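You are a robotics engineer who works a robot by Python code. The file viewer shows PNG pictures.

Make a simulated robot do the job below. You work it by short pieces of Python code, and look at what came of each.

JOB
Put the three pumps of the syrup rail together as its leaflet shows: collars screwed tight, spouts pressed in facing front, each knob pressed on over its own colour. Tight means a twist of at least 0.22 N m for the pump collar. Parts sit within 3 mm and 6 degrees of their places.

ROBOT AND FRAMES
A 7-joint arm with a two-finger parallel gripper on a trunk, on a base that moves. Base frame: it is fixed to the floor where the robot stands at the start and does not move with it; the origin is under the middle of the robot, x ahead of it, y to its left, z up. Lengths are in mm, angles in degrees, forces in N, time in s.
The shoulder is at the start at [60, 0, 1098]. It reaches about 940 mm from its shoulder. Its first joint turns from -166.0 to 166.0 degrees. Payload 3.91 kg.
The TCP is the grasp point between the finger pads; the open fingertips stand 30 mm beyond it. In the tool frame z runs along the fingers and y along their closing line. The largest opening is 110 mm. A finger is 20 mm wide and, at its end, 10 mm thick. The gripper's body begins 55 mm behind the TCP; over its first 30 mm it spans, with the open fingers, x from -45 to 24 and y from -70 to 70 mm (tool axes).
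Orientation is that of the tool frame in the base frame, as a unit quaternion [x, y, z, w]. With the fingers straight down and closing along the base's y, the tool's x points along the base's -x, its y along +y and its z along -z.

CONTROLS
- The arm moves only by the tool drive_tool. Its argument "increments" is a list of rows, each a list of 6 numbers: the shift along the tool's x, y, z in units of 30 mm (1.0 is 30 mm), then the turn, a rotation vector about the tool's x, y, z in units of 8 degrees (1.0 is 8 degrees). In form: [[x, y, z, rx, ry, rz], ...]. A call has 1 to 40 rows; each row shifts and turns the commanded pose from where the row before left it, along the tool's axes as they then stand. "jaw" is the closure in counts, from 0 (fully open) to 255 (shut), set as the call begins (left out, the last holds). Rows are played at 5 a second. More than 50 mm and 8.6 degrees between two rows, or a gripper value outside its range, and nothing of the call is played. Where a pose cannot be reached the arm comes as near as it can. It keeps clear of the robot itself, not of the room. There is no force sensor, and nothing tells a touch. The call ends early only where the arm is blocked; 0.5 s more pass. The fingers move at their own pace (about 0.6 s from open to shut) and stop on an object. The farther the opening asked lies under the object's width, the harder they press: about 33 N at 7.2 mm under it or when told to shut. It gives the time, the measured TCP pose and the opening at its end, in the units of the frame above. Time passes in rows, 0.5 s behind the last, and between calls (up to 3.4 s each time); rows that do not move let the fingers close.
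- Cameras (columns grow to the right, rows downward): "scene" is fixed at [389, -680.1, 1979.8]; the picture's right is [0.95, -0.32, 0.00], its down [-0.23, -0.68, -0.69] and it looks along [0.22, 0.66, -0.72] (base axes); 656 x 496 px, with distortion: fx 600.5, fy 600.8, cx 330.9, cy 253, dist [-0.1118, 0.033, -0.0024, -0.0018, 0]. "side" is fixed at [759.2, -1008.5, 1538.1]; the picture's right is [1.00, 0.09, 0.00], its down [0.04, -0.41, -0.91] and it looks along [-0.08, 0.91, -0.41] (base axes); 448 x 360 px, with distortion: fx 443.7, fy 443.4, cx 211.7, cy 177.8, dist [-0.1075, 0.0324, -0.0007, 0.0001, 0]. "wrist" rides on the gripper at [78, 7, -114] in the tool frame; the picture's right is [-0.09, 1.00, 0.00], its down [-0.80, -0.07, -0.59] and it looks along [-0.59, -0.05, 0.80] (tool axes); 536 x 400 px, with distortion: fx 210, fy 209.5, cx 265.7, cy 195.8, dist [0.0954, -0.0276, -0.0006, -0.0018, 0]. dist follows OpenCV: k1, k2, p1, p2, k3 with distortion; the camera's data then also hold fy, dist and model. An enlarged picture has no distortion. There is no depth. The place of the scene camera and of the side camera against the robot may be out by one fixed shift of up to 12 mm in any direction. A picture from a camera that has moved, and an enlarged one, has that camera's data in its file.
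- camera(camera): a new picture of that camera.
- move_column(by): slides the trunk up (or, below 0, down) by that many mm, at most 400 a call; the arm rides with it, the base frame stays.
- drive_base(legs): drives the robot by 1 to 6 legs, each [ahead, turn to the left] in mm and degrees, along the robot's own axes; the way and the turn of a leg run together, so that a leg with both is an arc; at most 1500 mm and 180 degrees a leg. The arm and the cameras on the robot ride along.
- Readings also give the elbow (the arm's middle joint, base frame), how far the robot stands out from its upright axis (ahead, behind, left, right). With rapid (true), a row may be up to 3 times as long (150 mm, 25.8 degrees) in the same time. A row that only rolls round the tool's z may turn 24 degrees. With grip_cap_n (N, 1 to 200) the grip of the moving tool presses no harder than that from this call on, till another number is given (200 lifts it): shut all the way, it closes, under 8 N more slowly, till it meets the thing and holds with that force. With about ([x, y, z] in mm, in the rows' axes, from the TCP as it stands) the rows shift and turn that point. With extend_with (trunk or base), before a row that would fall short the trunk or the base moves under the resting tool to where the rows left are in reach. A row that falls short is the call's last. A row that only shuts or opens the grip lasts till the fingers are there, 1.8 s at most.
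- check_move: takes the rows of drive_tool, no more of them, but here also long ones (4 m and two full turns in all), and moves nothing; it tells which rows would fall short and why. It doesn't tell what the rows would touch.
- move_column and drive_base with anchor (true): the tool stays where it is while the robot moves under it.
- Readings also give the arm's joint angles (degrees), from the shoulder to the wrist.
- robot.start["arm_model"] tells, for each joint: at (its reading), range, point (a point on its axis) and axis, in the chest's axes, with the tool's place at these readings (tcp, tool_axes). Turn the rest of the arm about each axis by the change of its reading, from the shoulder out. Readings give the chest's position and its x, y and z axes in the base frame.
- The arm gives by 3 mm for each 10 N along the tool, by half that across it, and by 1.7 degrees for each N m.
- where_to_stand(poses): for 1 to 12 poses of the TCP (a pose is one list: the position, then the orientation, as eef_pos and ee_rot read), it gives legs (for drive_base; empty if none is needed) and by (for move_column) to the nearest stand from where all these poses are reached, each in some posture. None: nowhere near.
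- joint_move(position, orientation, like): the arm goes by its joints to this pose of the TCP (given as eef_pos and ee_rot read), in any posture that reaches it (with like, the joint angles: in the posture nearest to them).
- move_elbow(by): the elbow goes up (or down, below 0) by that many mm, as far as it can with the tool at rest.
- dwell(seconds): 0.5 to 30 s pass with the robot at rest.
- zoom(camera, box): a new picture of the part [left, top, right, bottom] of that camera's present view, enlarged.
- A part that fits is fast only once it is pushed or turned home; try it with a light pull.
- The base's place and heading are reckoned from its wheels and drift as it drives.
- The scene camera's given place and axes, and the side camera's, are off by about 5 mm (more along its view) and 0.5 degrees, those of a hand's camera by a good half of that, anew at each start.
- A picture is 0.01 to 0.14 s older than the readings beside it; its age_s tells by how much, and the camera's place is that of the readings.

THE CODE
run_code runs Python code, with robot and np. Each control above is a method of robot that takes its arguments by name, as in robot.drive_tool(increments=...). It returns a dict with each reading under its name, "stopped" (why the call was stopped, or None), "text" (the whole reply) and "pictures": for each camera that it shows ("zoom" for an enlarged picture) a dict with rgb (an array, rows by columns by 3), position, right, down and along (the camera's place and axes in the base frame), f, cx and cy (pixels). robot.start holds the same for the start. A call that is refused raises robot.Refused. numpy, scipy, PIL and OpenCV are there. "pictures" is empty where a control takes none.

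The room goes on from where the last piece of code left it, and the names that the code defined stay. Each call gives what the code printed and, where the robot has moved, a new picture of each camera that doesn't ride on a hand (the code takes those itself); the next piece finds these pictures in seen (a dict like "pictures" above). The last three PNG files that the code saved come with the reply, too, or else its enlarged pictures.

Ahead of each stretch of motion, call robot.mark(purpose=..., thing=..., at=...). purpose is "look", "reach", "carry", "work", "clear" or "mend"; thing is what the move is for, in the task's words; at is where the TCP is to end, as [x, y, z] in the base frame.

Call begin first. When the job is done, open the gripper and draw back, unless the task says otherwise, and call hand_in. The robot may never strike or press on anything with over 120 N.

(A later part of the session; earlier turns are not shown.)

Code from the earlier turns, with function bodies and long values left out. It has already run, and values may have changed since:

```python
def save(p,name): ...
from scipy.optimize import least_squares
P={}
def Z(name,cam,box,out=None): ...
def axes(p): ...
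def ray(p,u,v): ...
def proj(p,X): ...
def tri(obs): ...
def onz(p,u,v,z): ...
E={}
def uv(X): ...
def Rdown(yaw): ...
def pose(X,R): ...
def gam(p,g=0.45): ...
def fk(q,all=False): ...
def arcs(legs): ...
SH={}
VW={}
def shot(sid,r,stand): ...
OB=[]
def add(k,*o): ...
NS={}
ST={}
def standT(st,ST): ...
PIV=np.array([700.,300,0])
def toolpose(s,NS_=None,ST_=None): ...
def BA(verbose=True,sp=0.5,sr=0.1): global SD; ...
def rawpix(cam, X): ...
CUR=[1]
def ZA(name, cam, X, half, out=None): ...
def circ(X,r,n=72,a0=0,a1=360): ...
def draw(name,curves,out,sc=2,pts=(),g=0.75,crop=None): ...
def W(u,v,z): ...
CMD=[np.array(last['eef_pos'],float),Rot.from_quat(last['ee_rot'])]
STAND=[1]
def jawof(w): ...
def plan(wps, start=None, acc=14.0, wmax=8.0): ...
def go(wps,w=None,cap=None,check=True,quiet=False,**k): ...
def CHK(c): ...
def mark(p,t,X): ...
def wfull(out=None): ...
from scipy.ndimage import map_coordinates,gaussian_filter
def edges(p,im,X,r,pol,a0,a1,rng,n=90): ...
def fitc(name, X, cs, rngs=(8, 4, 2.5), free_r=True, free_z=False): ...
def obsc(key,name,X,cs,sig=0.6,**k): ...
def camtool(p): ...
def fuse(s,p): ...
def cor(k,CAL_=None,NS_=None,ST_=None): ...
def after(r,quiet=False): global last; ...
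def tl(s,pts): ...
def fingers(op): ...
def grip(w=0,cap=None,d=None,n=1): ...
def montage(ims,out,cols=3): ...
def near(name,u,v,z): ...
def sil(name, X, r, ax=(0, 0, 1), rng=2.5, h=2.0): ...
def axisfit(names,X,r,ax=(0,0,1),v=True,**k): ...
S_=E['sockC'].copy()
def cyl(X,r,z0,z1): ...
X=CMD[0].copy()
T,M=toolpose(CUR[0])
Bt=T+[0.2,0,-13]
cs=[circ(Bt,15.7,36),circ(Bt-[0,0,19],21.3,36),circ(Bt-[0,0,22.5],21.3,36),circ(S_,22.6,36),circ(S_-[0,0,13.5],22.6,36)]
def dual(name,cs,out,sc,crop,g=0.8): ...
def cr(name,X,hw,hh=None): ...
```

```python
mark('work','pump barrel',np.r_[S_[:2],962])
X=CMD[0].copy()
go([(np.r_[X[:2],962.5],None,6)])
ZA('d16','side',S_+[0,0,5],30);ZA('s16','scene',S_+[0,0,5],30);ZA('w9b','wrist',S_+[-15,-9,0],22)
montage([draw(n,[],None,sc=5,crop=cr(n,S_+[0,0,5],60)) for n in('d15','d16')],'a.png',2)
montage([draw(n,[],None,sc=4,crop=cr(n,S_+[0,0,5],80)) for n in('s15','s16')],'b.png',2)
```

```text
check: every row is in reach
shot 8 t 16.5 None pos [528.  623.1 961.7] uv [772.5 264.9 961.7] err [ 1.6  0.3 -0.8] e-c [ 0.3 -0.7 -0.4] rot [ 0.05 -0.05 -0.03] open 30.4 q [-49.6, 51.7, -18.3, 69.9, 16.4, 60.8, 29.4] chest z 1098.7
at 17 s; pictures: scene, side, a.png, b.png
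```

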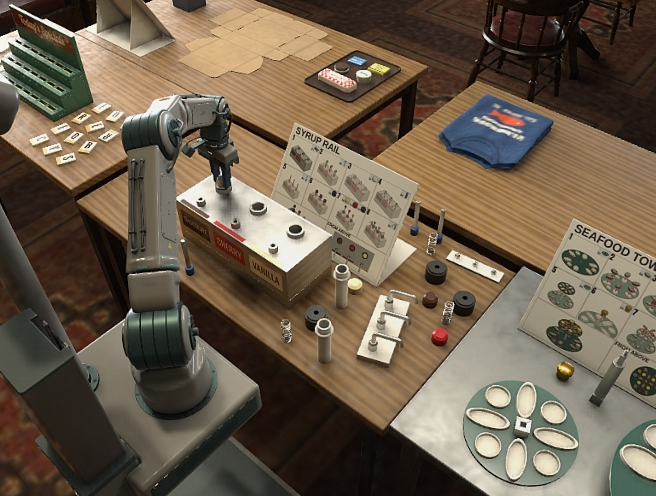

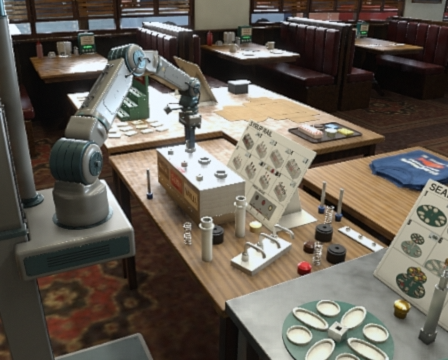

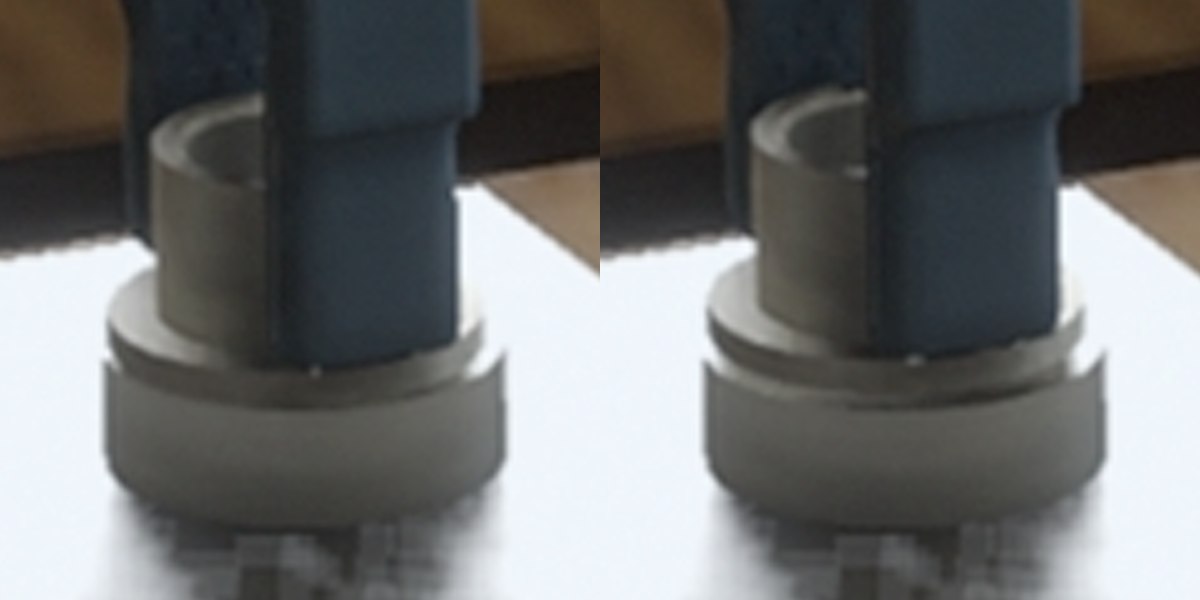

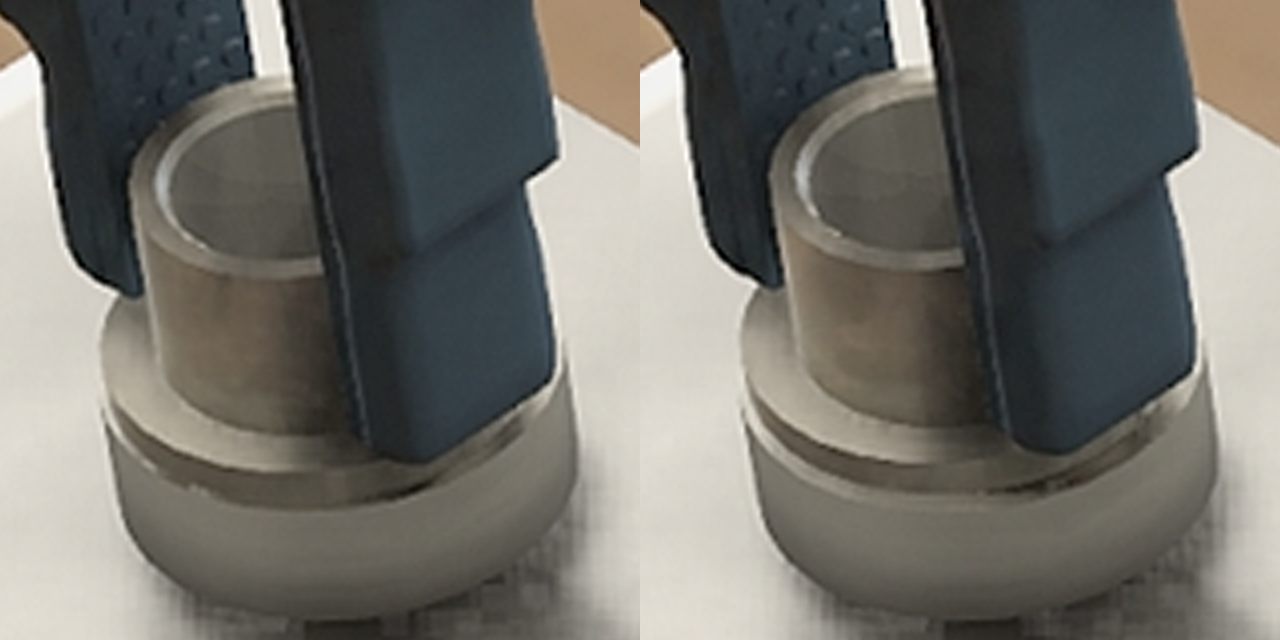

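```python
FREE=[2,3,4,5,6,8]
def off(X):
    e=[];w=[]
    for s in FREE:
        d=SH[s]
        if 'cmd' not in d or d['stand']!=STAND[0]: continue
        n=NS.get(s,np.zeros(6))[:3]
        e.append(d['X']+n-d['cmd'][0]);w.append(np.exp(-np.sum((d['X']-X)**2)/(2*170**2))+0.01)
    return np.average(e,0,w) if e else np.zeros(3)
def rep(X):
    # world -> the frame in which the robot now reports
    Rs,ts=standT(STAND[0],ST);return PIV+Rs.T@(np.array(X,float)-PIV-ts)
def C(X): X=rep(X);return X-off(X)
def go(wps,w=None,cap=None,check=True,quiet=False,pre=0,free=True,**k):
    rows,end=plan(wps,**k);rows=[[0.]*6]*pre+rows
    assert len(rows)<=40,len(rows)
    if check:
        c=robot.check_move(increments=rows)
        if CHK(c): raise Exception('falls short: '+c['text'])
    a=dict(increments=rows)
    if w is not None: a['jaw']=jawof(w)
    if cap is not None: a['grip_cap_n']=cap
    r=robot.drive_tool(**a);CMD[0],CMD[1]=end[0].copy(),end[1]
    e=after(r,quiet)
    if r['stopped']: print(r['text']);raise Exception('stopped')
    if free: FREE.append(CUR[0])
    return e
mark('carry','pump barrel',np.r_[S_[:2],960])
X=CMD[0]+[0.6,0,0]
go([(np.r_[X[:2],959],None,6)],free=False)
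mark('clear','pump barrel',np.r_[S_[:2],1010])
grip(46)
B=E['bar2'].copy();mark('reach','pump barrel',B+[0,0,13.5])
go([(np.r_[X[:2],1022],None,40,30),(C(np.r_[B[:2],1022]),None,45,45),(C(B+[0,0,48]),None,25)])
def seebar(key,B,tag):
    ZA(tag,'wrist',B,45);Xf,rs,q=fitc(tag,B,[(15.7,0,0),(12.6,0,0)],rngs=(12,6,3));print(key,Xf,np.round(Xf-B,1),rs,q)
    draw(tag,[circ(Xf,15.7),circ(Xf-[0,0,20],21.3)],'a.png',sc=1.3);return Xf
Xf=seebar('bar2',B,'w10')
ZA('s17','scene',S_+[0,0,5],45,'b.png')
```

```text
shot 9 t 17.0 None pos [527.6 623.9 959.3] uv [772.7 265.8 959.3] err [0.7 1.1 0.3] e-c [ 0.5 -0.4  0.3] rot [-0.04 -0.02 -0.02] open 30.4 q [-49.5, 52.0, -18.2, 69.7, 16.4, 60.9, 29.4] chest z 1098.9
shot 10 t 17.5 None pos [527.3 624.5 957.4] uv [772.7 266.5 957.4] err [ 0.4  1.7 -1.6] e-c [-1.6 -0.6  1.5] rot [-0.07  0.03  0.1 ] open 46.4 q [-49.6, 52.1, -18.2, 69.8, 16.4, 60.7, 29.4] chest z 1098.8
shot 11 t 21.6 None pos [647.7  97.8 946. ] uv [ 606.5 -247.6  946. ] err [ 1.4 -2.5  1.4] e-c [-1.  -0.6 -0.5] rot [-0.08  0.01 -0.07] open 46.4 q [-9.0, 21.1, -30.2, 134.5, 21.8, 28.9, -39.3] chest z 1098.2
bar2 [646.347 100.632 897.018] [-0.7  0.3  0. ] [15.864 12.526] (151, 0.19)
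at 22 s; pictures: scene, side, a.png, b.png
```

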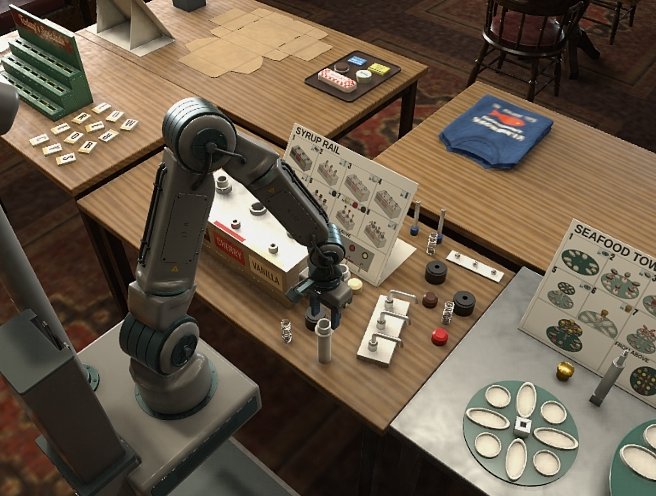

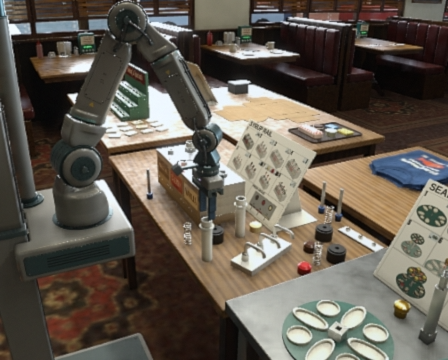

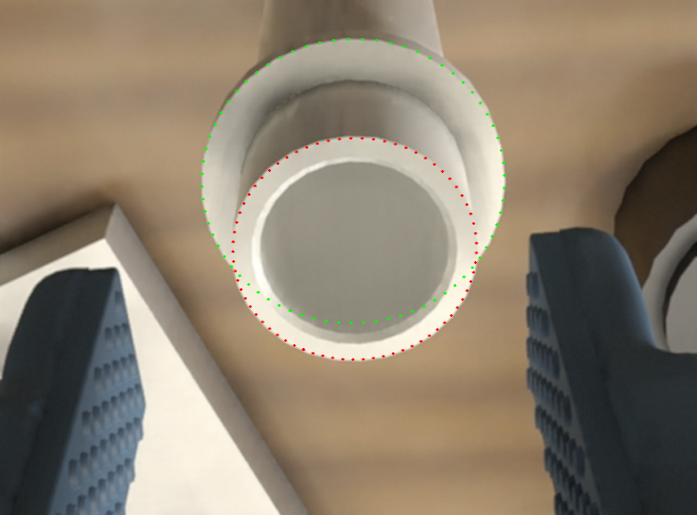

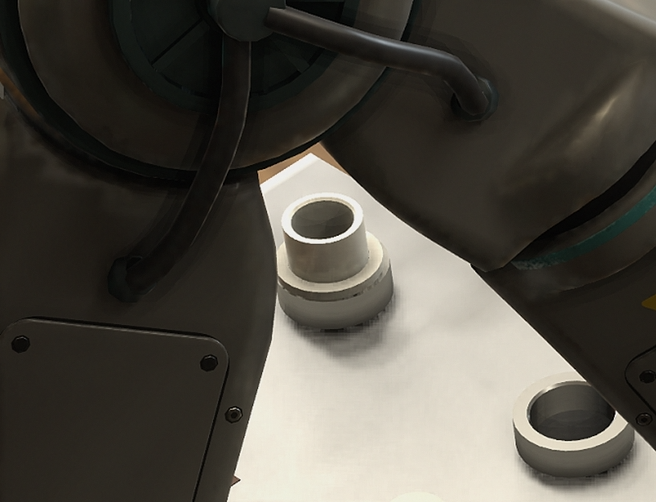

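```python
def rel(X):
    # command that brings the TCP to world point X, judged from the present shot
    T,M=toolpose(CUR[0]);Rs,_=standT(STAND[0],ST);return CMD[0]+Rs.T@(np.array(X,float)-T)
G=rel(Xf+[0,0,13.5])
go([(G+[0,0,24],None,14,6),(G,None,14)])
Xg=seebar('bar2',Xf,'w11');T,M=toolpose(CUR[0]);d=M.T@(Xg-T);print('in tool',d)
assert abs(d[0])<2.5 and abs(d[1])<2.5
grip(0,d=[0,d[1],0] if abs(d[1])>.7 else None,n=1)
S_=E['sockR'].copy();X=CMD[0].copy()
mark('carry','pump barrel',S_+[0,0,38])
go([(np.r_[X[:2],1120],None,42,55),(C(np.r_[S_[:2],1120]),None,45,22),(C(S_+[0,0,151.5+14]),None,20)])
def seehover(S_,key,tag):
    T,M=toolpose(CUR[0])
    ZA(tag+'w','wrist',S_,50);ZA(tag+'s','scene',S_+[0,0,40],90);ZA(tag+'d','side',S_+[0,0,40],90)
    Sw=fitc(tag+'w',S_,[(17.0,0,1,110,300)],rngs=(14,6,3),free_r=False);print('socket wrist',Sw)
    Ss=fitc(tag+'s',S_,[(17.1,0,1,160,370),(22.6,0,0,170,370)],rngs=(4,3,2),free_r=False);print('socket scene',Ss)
    n1,o1,w1,g1=sil(tag+'w',T+[0,0,-135],15.65,rng=4);n2,o2,w2,g2=sil(tag+'s',T+[0,0,-135],15.65,rng=4)
    b=[o1+n1@(T-Sw[0]),o2+n2@(T-Ss[0])];d=np.linalg.solve(np.array([n1[:2],n2[:2]]),b);print('barrel - socket',d,(o1,w1,g1),(o2,w2,g2),'T-S',T-Sw[0])
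    montage([draw(tag+'w',[circ(Sw[0],17,36)],None,sc=1,g=1),draw(tag+'s',[circ(Ss[0],17.1,36)],None,sc=1,g=1),draw(tag+'d',[],None,sc=1,g=1)],'a.png')
    return d,Sw[0]
d,Sw=seehover(S_,'sockR','h2')
```

```text
shot 12 t 22.6 None pos [647.  101.7 909.2] uv [ 607.8 -243.9  909.2] err [ 2.1 -1.4  0.1] e-c [0.3 0.9 0.6] rot [-0.14 -0.02 -0.  ] open 46.4 q [-4.5, 26.2, -24.4, 135.3, 27.5, 23.0, -43.8] chest z 1098.2
bar2 [646.41  100.192 897.018] [ 0.1 -0.4  0. ] [15.733 13.144] (174, 0.03)
in tool [ 1.272 -0.919 12.172]
shot 13 t 23.4 None pos [646.9 101.3 909. ] uv [ 607.5 -244.2  909. ] err [ 1.4 -1.1 -0.1] e-c [0.3 0.9 0.7] rot [-0.15 -0.01  0.  ] open 30.8 q [-4.4, 26.2, -24.4, 135.3, 27.5, 23.0, -43.9] chest z 1098.2
shot 14 t 27.2 None pos [ 598.3  508.3 1085.4] uv [ 774.2  130.3 1085.4] err [ 1.6  0.3 -1.3] e-c [-0.  -0.5 -0.3] rot [-0.08  0.01 -0.05] open 30.8 q [-40.9, 32.5, -18.2, 83.1, 10.5, 66.1, 20.6] chest z 1098.6
socket wrist (array([598.25 , 508.659, 920.835]), array([17.002]), (87, 0.26))
socket scene (array([598.739, 507.786, 920.835]), array([17.099, 22.602]), (168, 0.03))
barrel - socket [ 0.219 -0.737] (np.float64(0.38853151220834015), np.float64(15.796671773309328), np.float64(173.97883955861997)) (np.float64(0.8588069548249031), np.float64(15.84568188645402), np.float64(103.32523577238132)) T-S [  0.051  -0.386 164.602]
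at 27 s; pictures: scene, side, a.png
```

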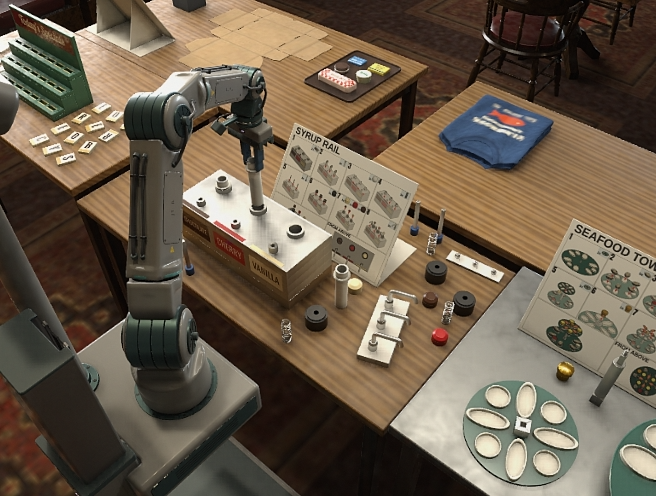

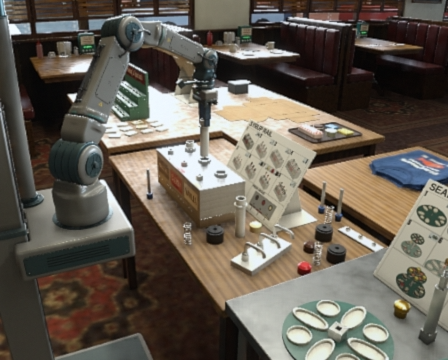

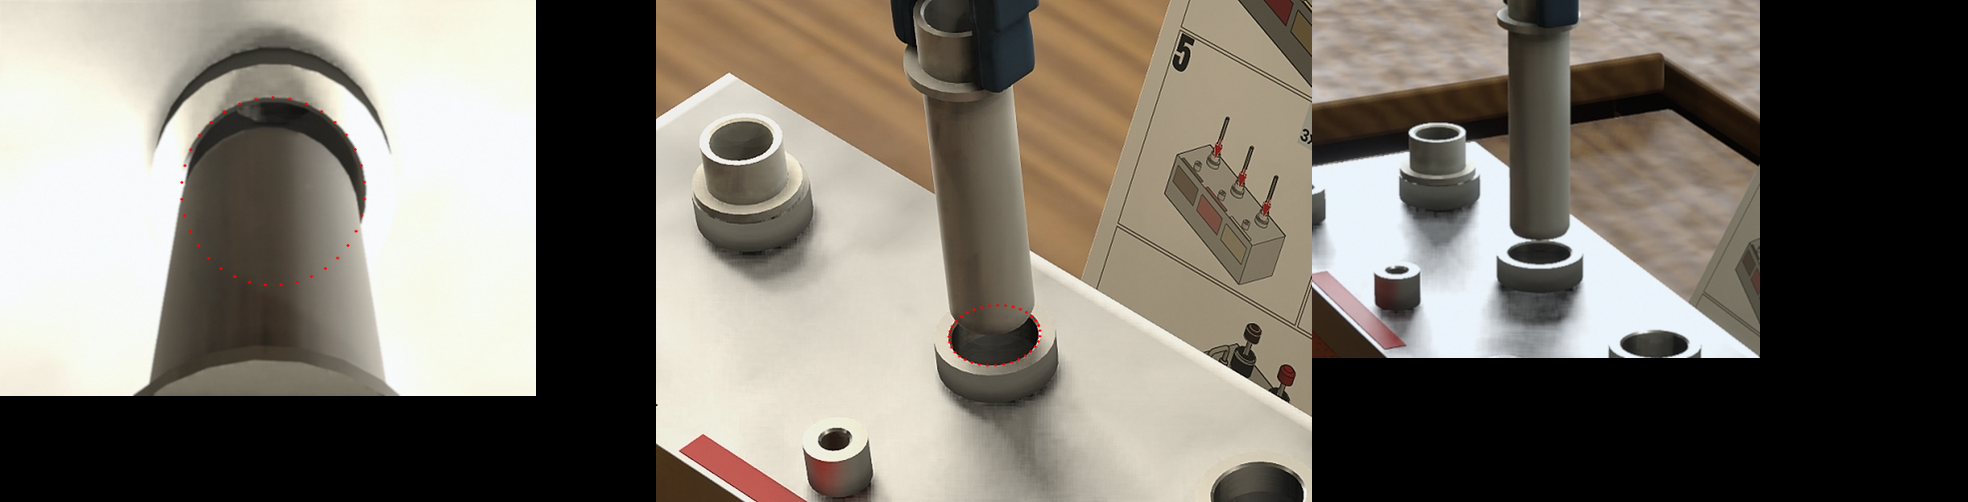

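```python
E['topC']=E['sockC']+[0,0,24]
ZA('h2c','wrist',E['topC'],40)
for n in['h2c','h2s','h2d','s17']: obsc('topC',n,E['topC'],[(15.75,0,0),(12.6,0,0)] if n!='h2d' else [(12.6,0,1)],rngs=(8,4,2.5) if n=='h2c' else (3,2,2))
ZA('h2v','wrist',E['sockV'],40);obsc('sockV','h2v',E['sockV'],[(17.1,0,1)])
ZA('h2n','wrist',E['nipV'],40);obsc('nipV','h2n',E['nipV'],[(6.15,0,0),(11.85,0,0)],rngs=(10,4,2.5))
ZA('h2m','wrist',E['nipR'],40);obsc('nipR','h2m',E['nipR'],[(6.15,0,0),(11.85,0,0)],rngs=(10,4,2.5))
X=CMD[0]-np.r_[d,0]
go([(X+[0,0,-6],None,10,3),(X+[0,0,-24],None,10,0),(np.r_[X[:2],968],None,24,0),(np.r_[X[:2],956.5],None,7)],free=False)
ZA('d17','side',S_+[0,0,5],30);ZA('s18','scene',S_+[0,0,5],30)
montage([draw('d17',[],None,sc=5,crop=cr('d17',S_+[0,0,5],64)),draw('s18',[],None,sc=4,crop=cr('s18',S_+[0,0,5],80))],'a.png',2)
```

```text
topC h2c [528.936 624.325 944.357] d [-0.7 -0.1  0. ] [15.925 12.517] (151, 0.23)
topC h2s [529.097 624.014 944.357] d [-0.6 -0.4  0. ] [15.925 12.87 ] (154, 0.11)
topC h2d [529.333 623.74  944.357] d [-0.3 -0.7 -0. ] [12.03] (90, 0.23)
topC s17 [529.099 623.747 944.357] d [-0.6 -0.7  0. ] [15.923 12.64 ] (159, 0.2)
sockV h2v [667.503 393.178 920.934] d [-0.5  0.8  0. ] [17.271] (90, 0.03)
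nipV h2n [597.452 351.251 924.771] d [-0.5  0.9  0. ] [ 6.215 11.938] (151, 0.05)
nipR h2m [528.445 466.761 924.844] d [-0.2  0.6  0. ] [ 6.214 11.917] (173, 0.02)
shot 15 t 29.5 None pos [596.7 509.5 958.3] uv [773.5 132.2 958.3] err [0.3 0.9 1.8] e-c [-0.5 -0.3  0.3] rot [-0.09 -0.13 -0.01] open 30.8 q [-40.6, 41.5, -17.0, 90.2, 14.4, 50.5, 17.8] chest z 1098.2
at 29 s; pictures: scene, side, a.png
```

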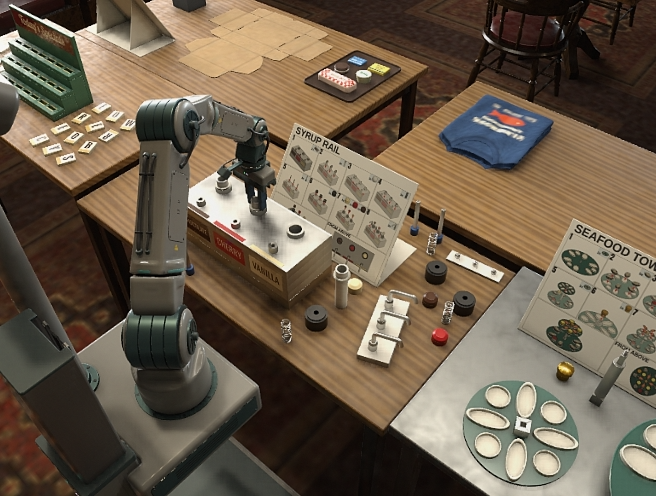

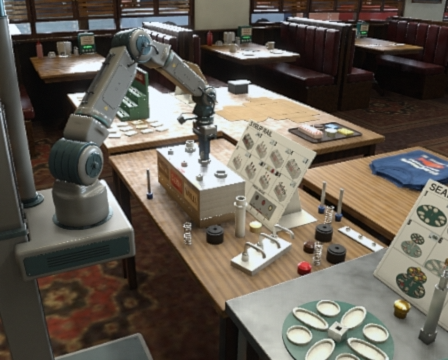

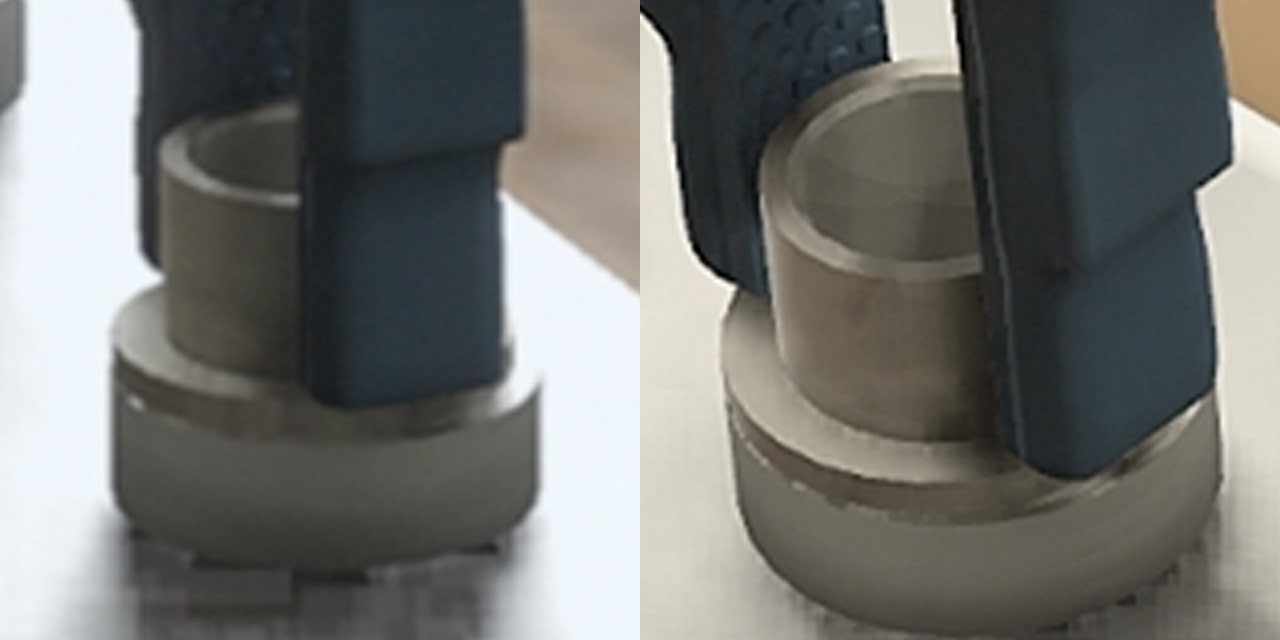

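```python
mark('clear','pump barrel',np.r_[S_[:2],1010])
grip(46)
X=CMD[0].copy()
B=E['bar1'].copy();mark('reach','pump barrel',B+[0,0,13.5])
go([(np.r_[X[:2],1012],None,40,28),(C(np.r_[B[:2],1012]),None,45,40),(C(B+[0,0,48]),None,25)])
Xf=seebar('bar1',B,'w12')
wfull('b.png')
```

```text
shot 16 t 30.1 None pos [596.3 509.3 957.8] uv [773.  132.2 957.8] err [-0.1  0.6  1.3] e-c [-2.6 -1.2  0.4] rot [-0.15 -0.1  -0.  ] open 45.9 q [-40.6, 41.5, -17.0, 90.4, 14.4, 50.4, 17.8] chest z 1098.2
shot 17 t 32.9 None pos [740.3 249.1 940.9] uv [ 763.5 -165.1  940.9] err [-0.3  1.8 -2.5] e-c [-0.7  0.6  1.2] rot [-0.08  0.01 -0.  ] open 45.9 q [-12.5, 34.6, -19.5, 108.3, 17.0, 40.0, -17.4] chest z 1098.7
bar1 [742.807 247.288 895.803] [0.9 0.8 0. ] [16.205 12.225] (155, 0.17)
at 33 s; pictures: scene, side, a.png, b.png
```

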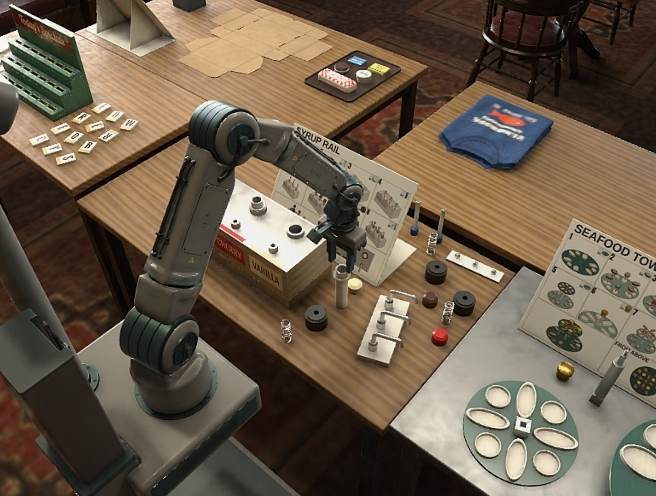

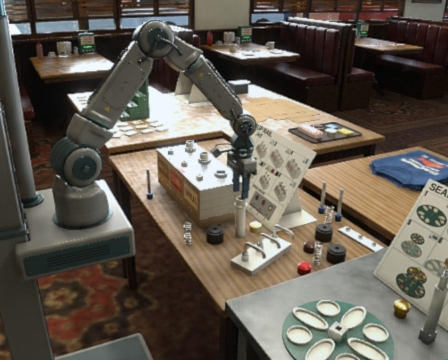

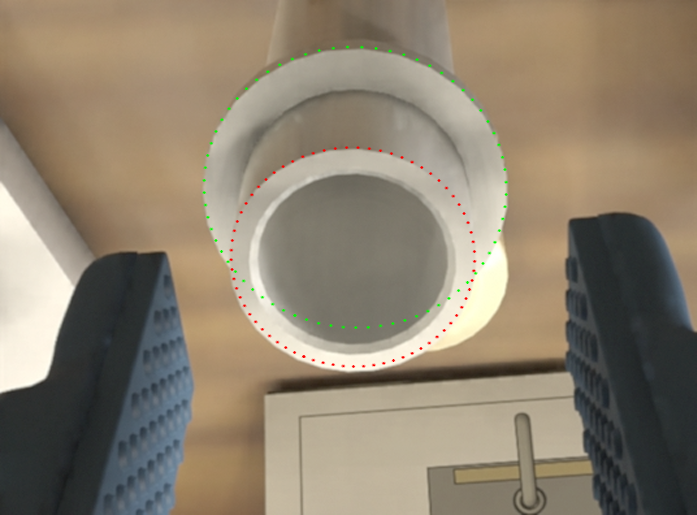

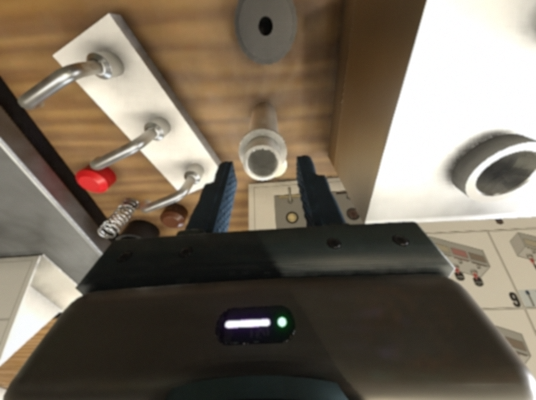

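```python
BF=[(15.75,0,0,-30,90),(12.1,0,1),(21.15,-20,0,130,290)]
for n,X in[('w10',E['bar2']),('w11',E['bar2']),('w4a',E['bar3b']),('w12',Xf)]:
    print(n,X,fitc(n,X,BF,rngs=(8,4,3,2),free_r=False,free_z=True),fitc(n,X,BF,rngs=(8,4,3,2)))
ZA('w12c','wrist',E['col1'],50);ZA('w12k','wrist',E['kR'],50);ZA('w12l','wrist',E['kC'],50)
Z('w12s','wrist',[10,5,230,220]);VW['w12s']=('wrist',CUR[0])
montage([P[k]['rgb'] for k in['w12c','w12k','w12l','w12s']],'a.png',2)
```

```text
w10 [647.036 100.314 897.018] (array([646.539, 100.683, 895.74 ]), array([16.353, 12.262, 21.15 ]), (264, 0.03)) (array([646.617, 100.818, 897.018]), array([15.609, 12.91 , 21.556]), (253, 0.18))
w11 [647.036 100.314 897.018] (array([647.377, 100.601, 894.493]), array([16.555, 12.281, 21.15 ]), (263, 0.04)) (array([645.906,  99.954, 897.017]), array([16.216, 12.035, 20.6  ]), (258, 0.04))
w4a [662.183  40.065 896.868] (array([662.36 ,  40.141, 896.587]), array([15.753, 12.1  , 21.149]), (231, 0.04)) (array([661.675,  39.806, 896.867]), array([16.207, 12.034, 20.626]), (257, 0.17))
w12 [742.807 247.288 895.803] (array([742.98 , 247.364, 895.483]), array([16.432, 12.255, 21.151]), (268, 0.04)) (array([742.828, 247.299, 895.803]), array([16.396, 12.229, 21.112]), (269, 0.06))
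at 33 s; pictures: a.png
```

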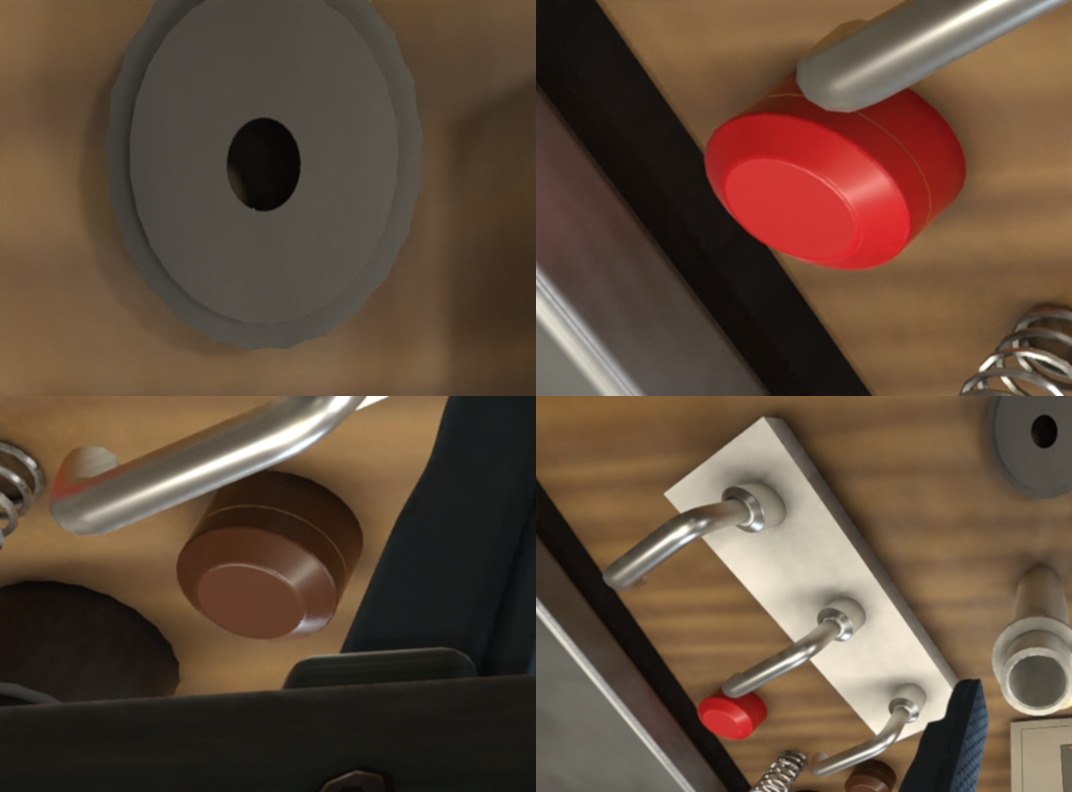

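```python
def fitc(name,X,cs,rngs=(8,4,2.5),free_r=True,free_z=False):
    p=cor(name);im=gaussian_filter(p['rgb'].astype(float),(0.8,0.8,0));X=np.array(X,float);rs=np.array([c[0] for c in cs],float)
    full=np.r_[X,rs];m=np.array([1,1,free_z]+[free_r]*len(cs),bool)
    for rng in rngs:
        ed=[edges(p,im,full[:3]+[0,0,c[1]],full[3+i],c[2],*(c[3:5] if len(c)>3 else (0,356)),rng) for i,c in enumerate(cs)]
        def f(y):
            x=full.copy();x[m]=y;o=[]
            for i,(a,u,nr,g) in enumerate(ed):
                t=np.radians(a);r=x[3+i]
                pp=np.array([x[0],x[1],x[2]+cs[i][1]])+np.stack([r*np.cos(t),r*np.sin(t),0*t],1)
                if len(t): o.append(((proj(p,pp)-u)*nr).sum(1)*np.minimum(1,g/10))
            return np.concatenate(o)
        s=least_squares(f,full[m],loss='cauchy',f_scale=max(0.5,rng/4));full[m]=s.x
    return full[:3].copy(),full[3:].copy(),(len(s.fun),round(float(np.median(np.abs(s.fun))),2))
BF=[(15.75,0,0,130,290),(12.1,0,1),(21.15,-20,0,130,290)]
for n,X in[('w10',E['bar2']),('w11',E['bar2']),('w4a',E['bar3b']),('w12',Xf)]:
    a=fitc(n,X,BF,rngs=(8,4,3,2),free_r=False,free_z=True);T,M=toolpose(VW[n][1]);print(n,X,a,fitc(n,X,BF,rngs=(8,4,3,2)),M.T@(a[0]-T))
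draw('w12',[circ(a[0],15.75),circ(a[0],12.1),circ(a[0]-[0,0,20],21.15)],'a.png')
obsc('col1','w12c',onz(cor('w12c'),264,163,800),[(6,0,1),(22.5,0,0)])
obsc('kR','w12k',onz(cor('w12k'),252,210,784),[(12.5,0,0)])
obsc('kC','w12l',onz(cor('w12l'),251,205,784),[(12.5,0,0)])
OB[:]=[o for o in OB if not(o[0]=='kR' and o[1]=='w2c')]
add('trayc',('w12s',127,98.5));add('trayd',('w12s',228,20.5));add('tray3',('w12s',352,346,3))
```

```text
w10 [647.036 100.314 897.018] (array([646.319, 100.589, 896.542]), array([15.75, 12.1 , 21.15]), (253, 0.2)) (array([646.595, 100.856, 897.018]), array([16.138, 12.897, 21.561]), (246, 0.23)) [-0.277  3.167 49.488]
w11 [647.036 100.314 897.018] (array([647.109, 100.501, 895.242]), array([15.75, 12.1 , 21.15]), (250, 0.24)) (array([646.646, 100.355, 897.018]), array([15.925, 12.854, 21.297]), (242, 0.17)) [ 0.512 -1.007 13.947]
w4a [662.183  40.065 896.868] (array([662.838,  40.399, 895.146]), array([15.75, 12.1 , 21.15]), (262, 0.24)) (array([661.71 ,  39.83 , 896.868]), array([15.362, 12.04 , 20.672]), (263, 0.24)) [-1.406  1.452 15.195]
w12 [742.807 247.288 895.803] (array([742.785, 247.288, 896.202]), array([15.75, 12.1 , 21.15]), (254, 0.23)) (array([742.848, 247.289, 895.803]), array([15.574, 12.234, 21.12 ]), (250, 0.2)) [-1.189 -2.778 44.686]
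col1 w12c [664.31  212.398 800.   ] d [ 0.3 -0.   0. ] [ 6.547 23.769] (150, 0.03)
kR w12k [937.776  61.317 784.   ] d [0.1 0.2 0. ] [12.658] (80, 0.24)
kC w12l [966.302 178.891 784.   ] d [ 0.4 -0.3  0. ] [13.011] (79, 0.17)
at 33 s; pictures: a.png
```

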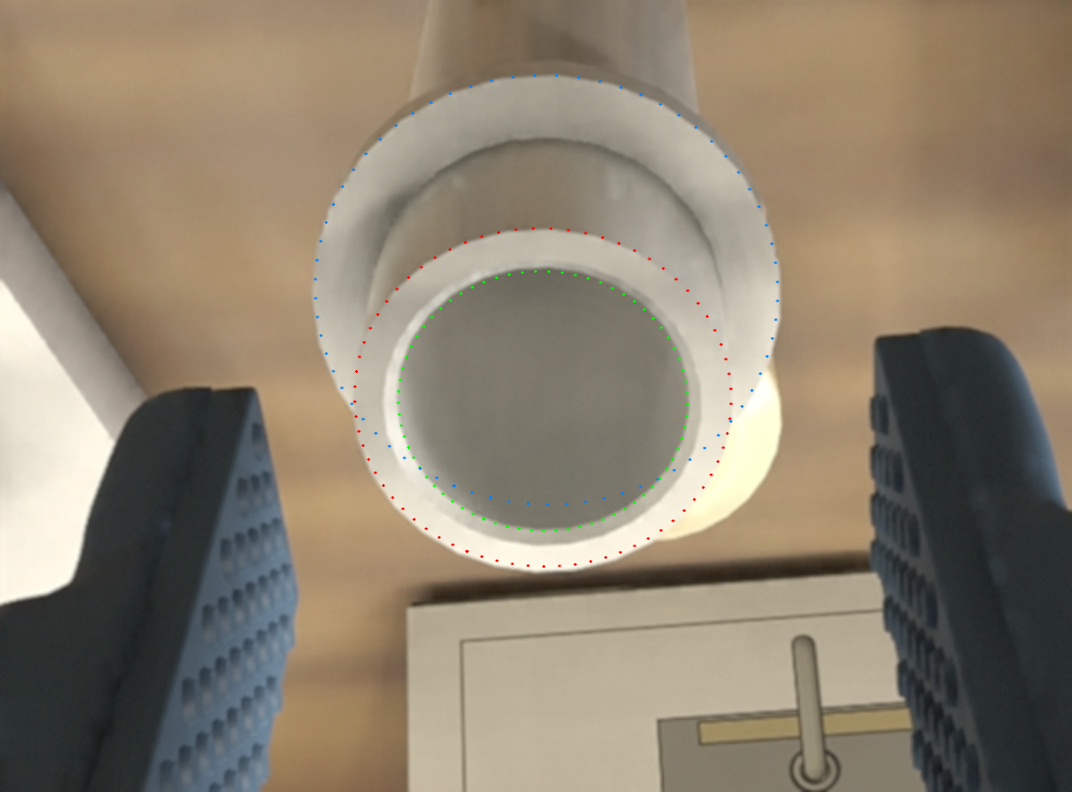

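```python
Xf=np.array([742.7,247.3,896.5])
add('bar1',('w12',*proj(cor('w12'),Xf)[0],0.6));obsc('bar2','w10',E['bar2'],[(15.75,0,0)]);obsc('bar2','w11',E['bar2'],[(15.75,0,0)])
G=rel(Xf+[0,0,13.5])
go([(G+[0,0,22],None,14,6),(G,None,14)])
Xg=seebar('bar1',Xf,'w13');T,M=toolpose(CUR[0]);d=M.T@(Xg-T);print('in tool',d)
assert abs(d[0])<2.5 and abs(d[1])<2.5
grip(0,d=[0,d[1],0] if abs(d[1])>.7 else None,n=1)
S_=E['sockV'].copy();X=CMD[0].copy()
mark('carry','pump barrel',S_+[0,0,38])
go([(np.r_[X[:2],1115],None,42,50),(C(np.r_[S_[:2],1115]),None,40,20),(C(S_+[0,0,151.5+14]),None,20)])
d,Sw=seehover(S_,'sockV','h3')
```

```text
bar2 w10 [646.366 100.62  897.018] d [-0.7  0.3  0. ] [15.869] (82, 0.02)
bar2 w11 [646.432 100.218 897.018] d [-0.6 -0.1  0. ] [15.742] (86, 0.01)
shot 18 t 34.0 None pos [742.  245.6 911.1] uv [ 763.1 -168.9  911.1] err [-1.   0.1 -1.4] e-c [-0.9  0.5  0.7] rot [-0.18 -0.05 -0.03] open 45.9 q [-10.8, 37.7, -18.0, 108.4, 18.2, 36.7, -18.9] chest z 1098.6
bar1 [740.559 246.333 896.5  ] [-2.1 -1.   0. ] [15.699 13.063] (162, 0.15)
in tool [ 0.804  1.417 14.63 ]
shot 19 t 34.5 None pos [741.9 247.6 911.5] uv [ 764.1 -167.2  911.5] err [-0.4  0.9 -1. ] e-c [-1.4 -2.2 -1.4] rot [-0.15 -0.16 -0.03] open 30.8 q [-11.0, 37.8, -18.0, 108.4, 18.1, 36.6, -18.7] chest z 1098.6
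shot 20 t 37.3 None pos [ 667.9  393.3 1088.2] uv [ 775.1   -4.1 1088.2] err [1.  1.1 0.9] e-c [-0.  -0.6  0.7] rot [-0.21 -0.07 -0.04] open 30.8 q [-29.9, 25.5, -19.4, 94.1, 9.1, 62.1, 7.4] chest z 1098.2
socket wrist (array([666.365, 392.414, 920.934]), array([17.]), (86, 0.24))
socket scene (array([668.014, 392.164, 920.934]), array([17.1, 22.6]), (158, 0.0))
barrel - socket [0.341 0.937] (np.float64(-0.5431126862777296), np.float64(16.04847334040507), np.float64(167.77158687361415)) (np.float64(0.490615115715638), np.float64(15.766688952794292), np.float64(117.19573100950792)) T-S [  1.537   0.895 167.306]
at 37 s; pictures: scene, side, a.png
```

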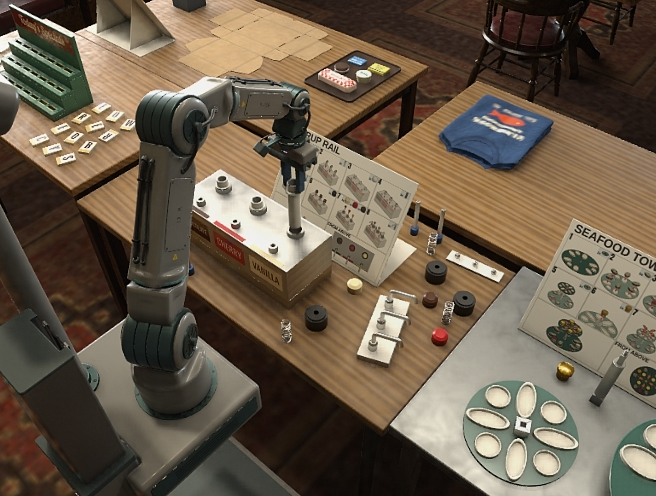

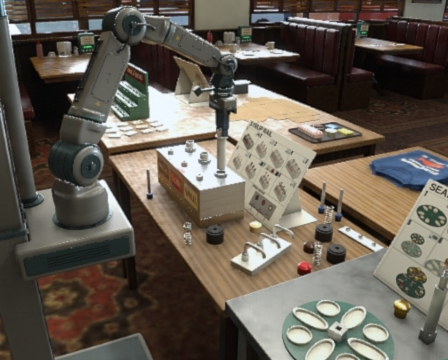

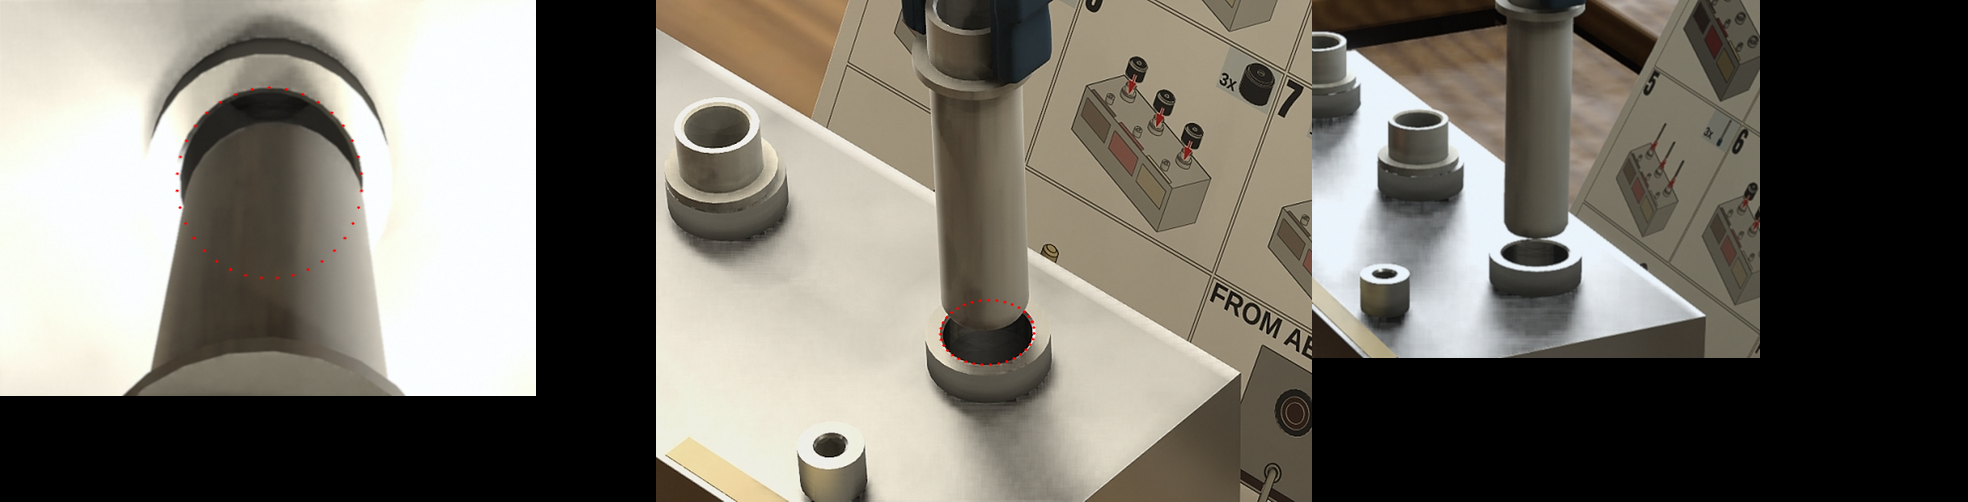

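```python
E['topR']=E['sockR']+[-.7,0,24]
ZA('h3r','wrist',E['topR'],40)
for n in['h3r','h3s']: obsc('topR',n,E['topR'],[(15.75,0,0),(12.6,0,0)],rngs=(10,4,2.5) if n=='h3r' else (3,2,2))
obsc('topR','h3d',E['topR'],[(12.6,0,1)],rngs=(3,2,2))
ZA('h3n','wrist',E['nipV'],40);obsc('nipV','h3n',E['nipV'],[(6.15,0,0),(11.85,0,0)],rngs=(14,6,2.5))
ZA('h3m','wrist',E['nipR'],40);obsc('nipR','h3m',E['nipR'],[(6.15,0,0),(11.85,0,0)],rngs=(14,6,2.5))
add('sockV',('h3w',*proj(cor('h3w'),Sw)[0],0.8))
ZA('h3k','wrist',E['kV'],50,'b.png')
X=CMD[0]-np.r_[d,0]+[0.4,0,0]
go([(X+[0,0,-6],None,10,3),(X+[0,0,-24],None,10,0),(np.r_[X[:2],969],None,24,0),(np.r_[X[:2],957.5],None,7)],free=False)
ZA('d18','side',S_+[0,0,5],30);ZA('s19','scene',S_+[0,0,5],30)
montage([draw('d18',[],None,sc=5,crop=cr('d18',S_+[0,0,5],64)),draw('s19',[],None,sc=4,crop=cr('s19',S_+[0,0,5],80))],'a.png',2)
```

```text
topR h3r [596.656 507.914 944.835] d [-1.5 -0.2  0. ] [15.849 12.411] (153, 0.35)
topR h3s [597.761 507.975 944.835] d [-0.4 -0.1  0. ] [15.921 12.395] (180, 0.48)
topR h3d [598.481 507.598 944.835] d [ 0.3 -0.5  0. ] [12.214] (90, 0.2)
nipV h3n [596.667 350.587 924.771] d [-1.2  0.3  0. ] [ 6.202 11.9  ] (169, 0.05)
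nipR h3m [527.706 466.004 924.844] d [-1.  -0.1  0. ] [ 6.182 11.921] (142, 0.07)
shot 21 t 39.4 None pos [667.2 392.7 961.4] uv [774.2  -4.2 961.4] err [0.2 1.5 3.9] e-c [-1.3  0.5 -1.9] rot [-0.09 -0.2  -0.15] open 30.8 q [-28.3, 35.4, -17.3, 101.5, 13.8, 45.3, 3.9] chest z 1097.2
at 39 s; pictures: scene, side, b.png, a.png
```

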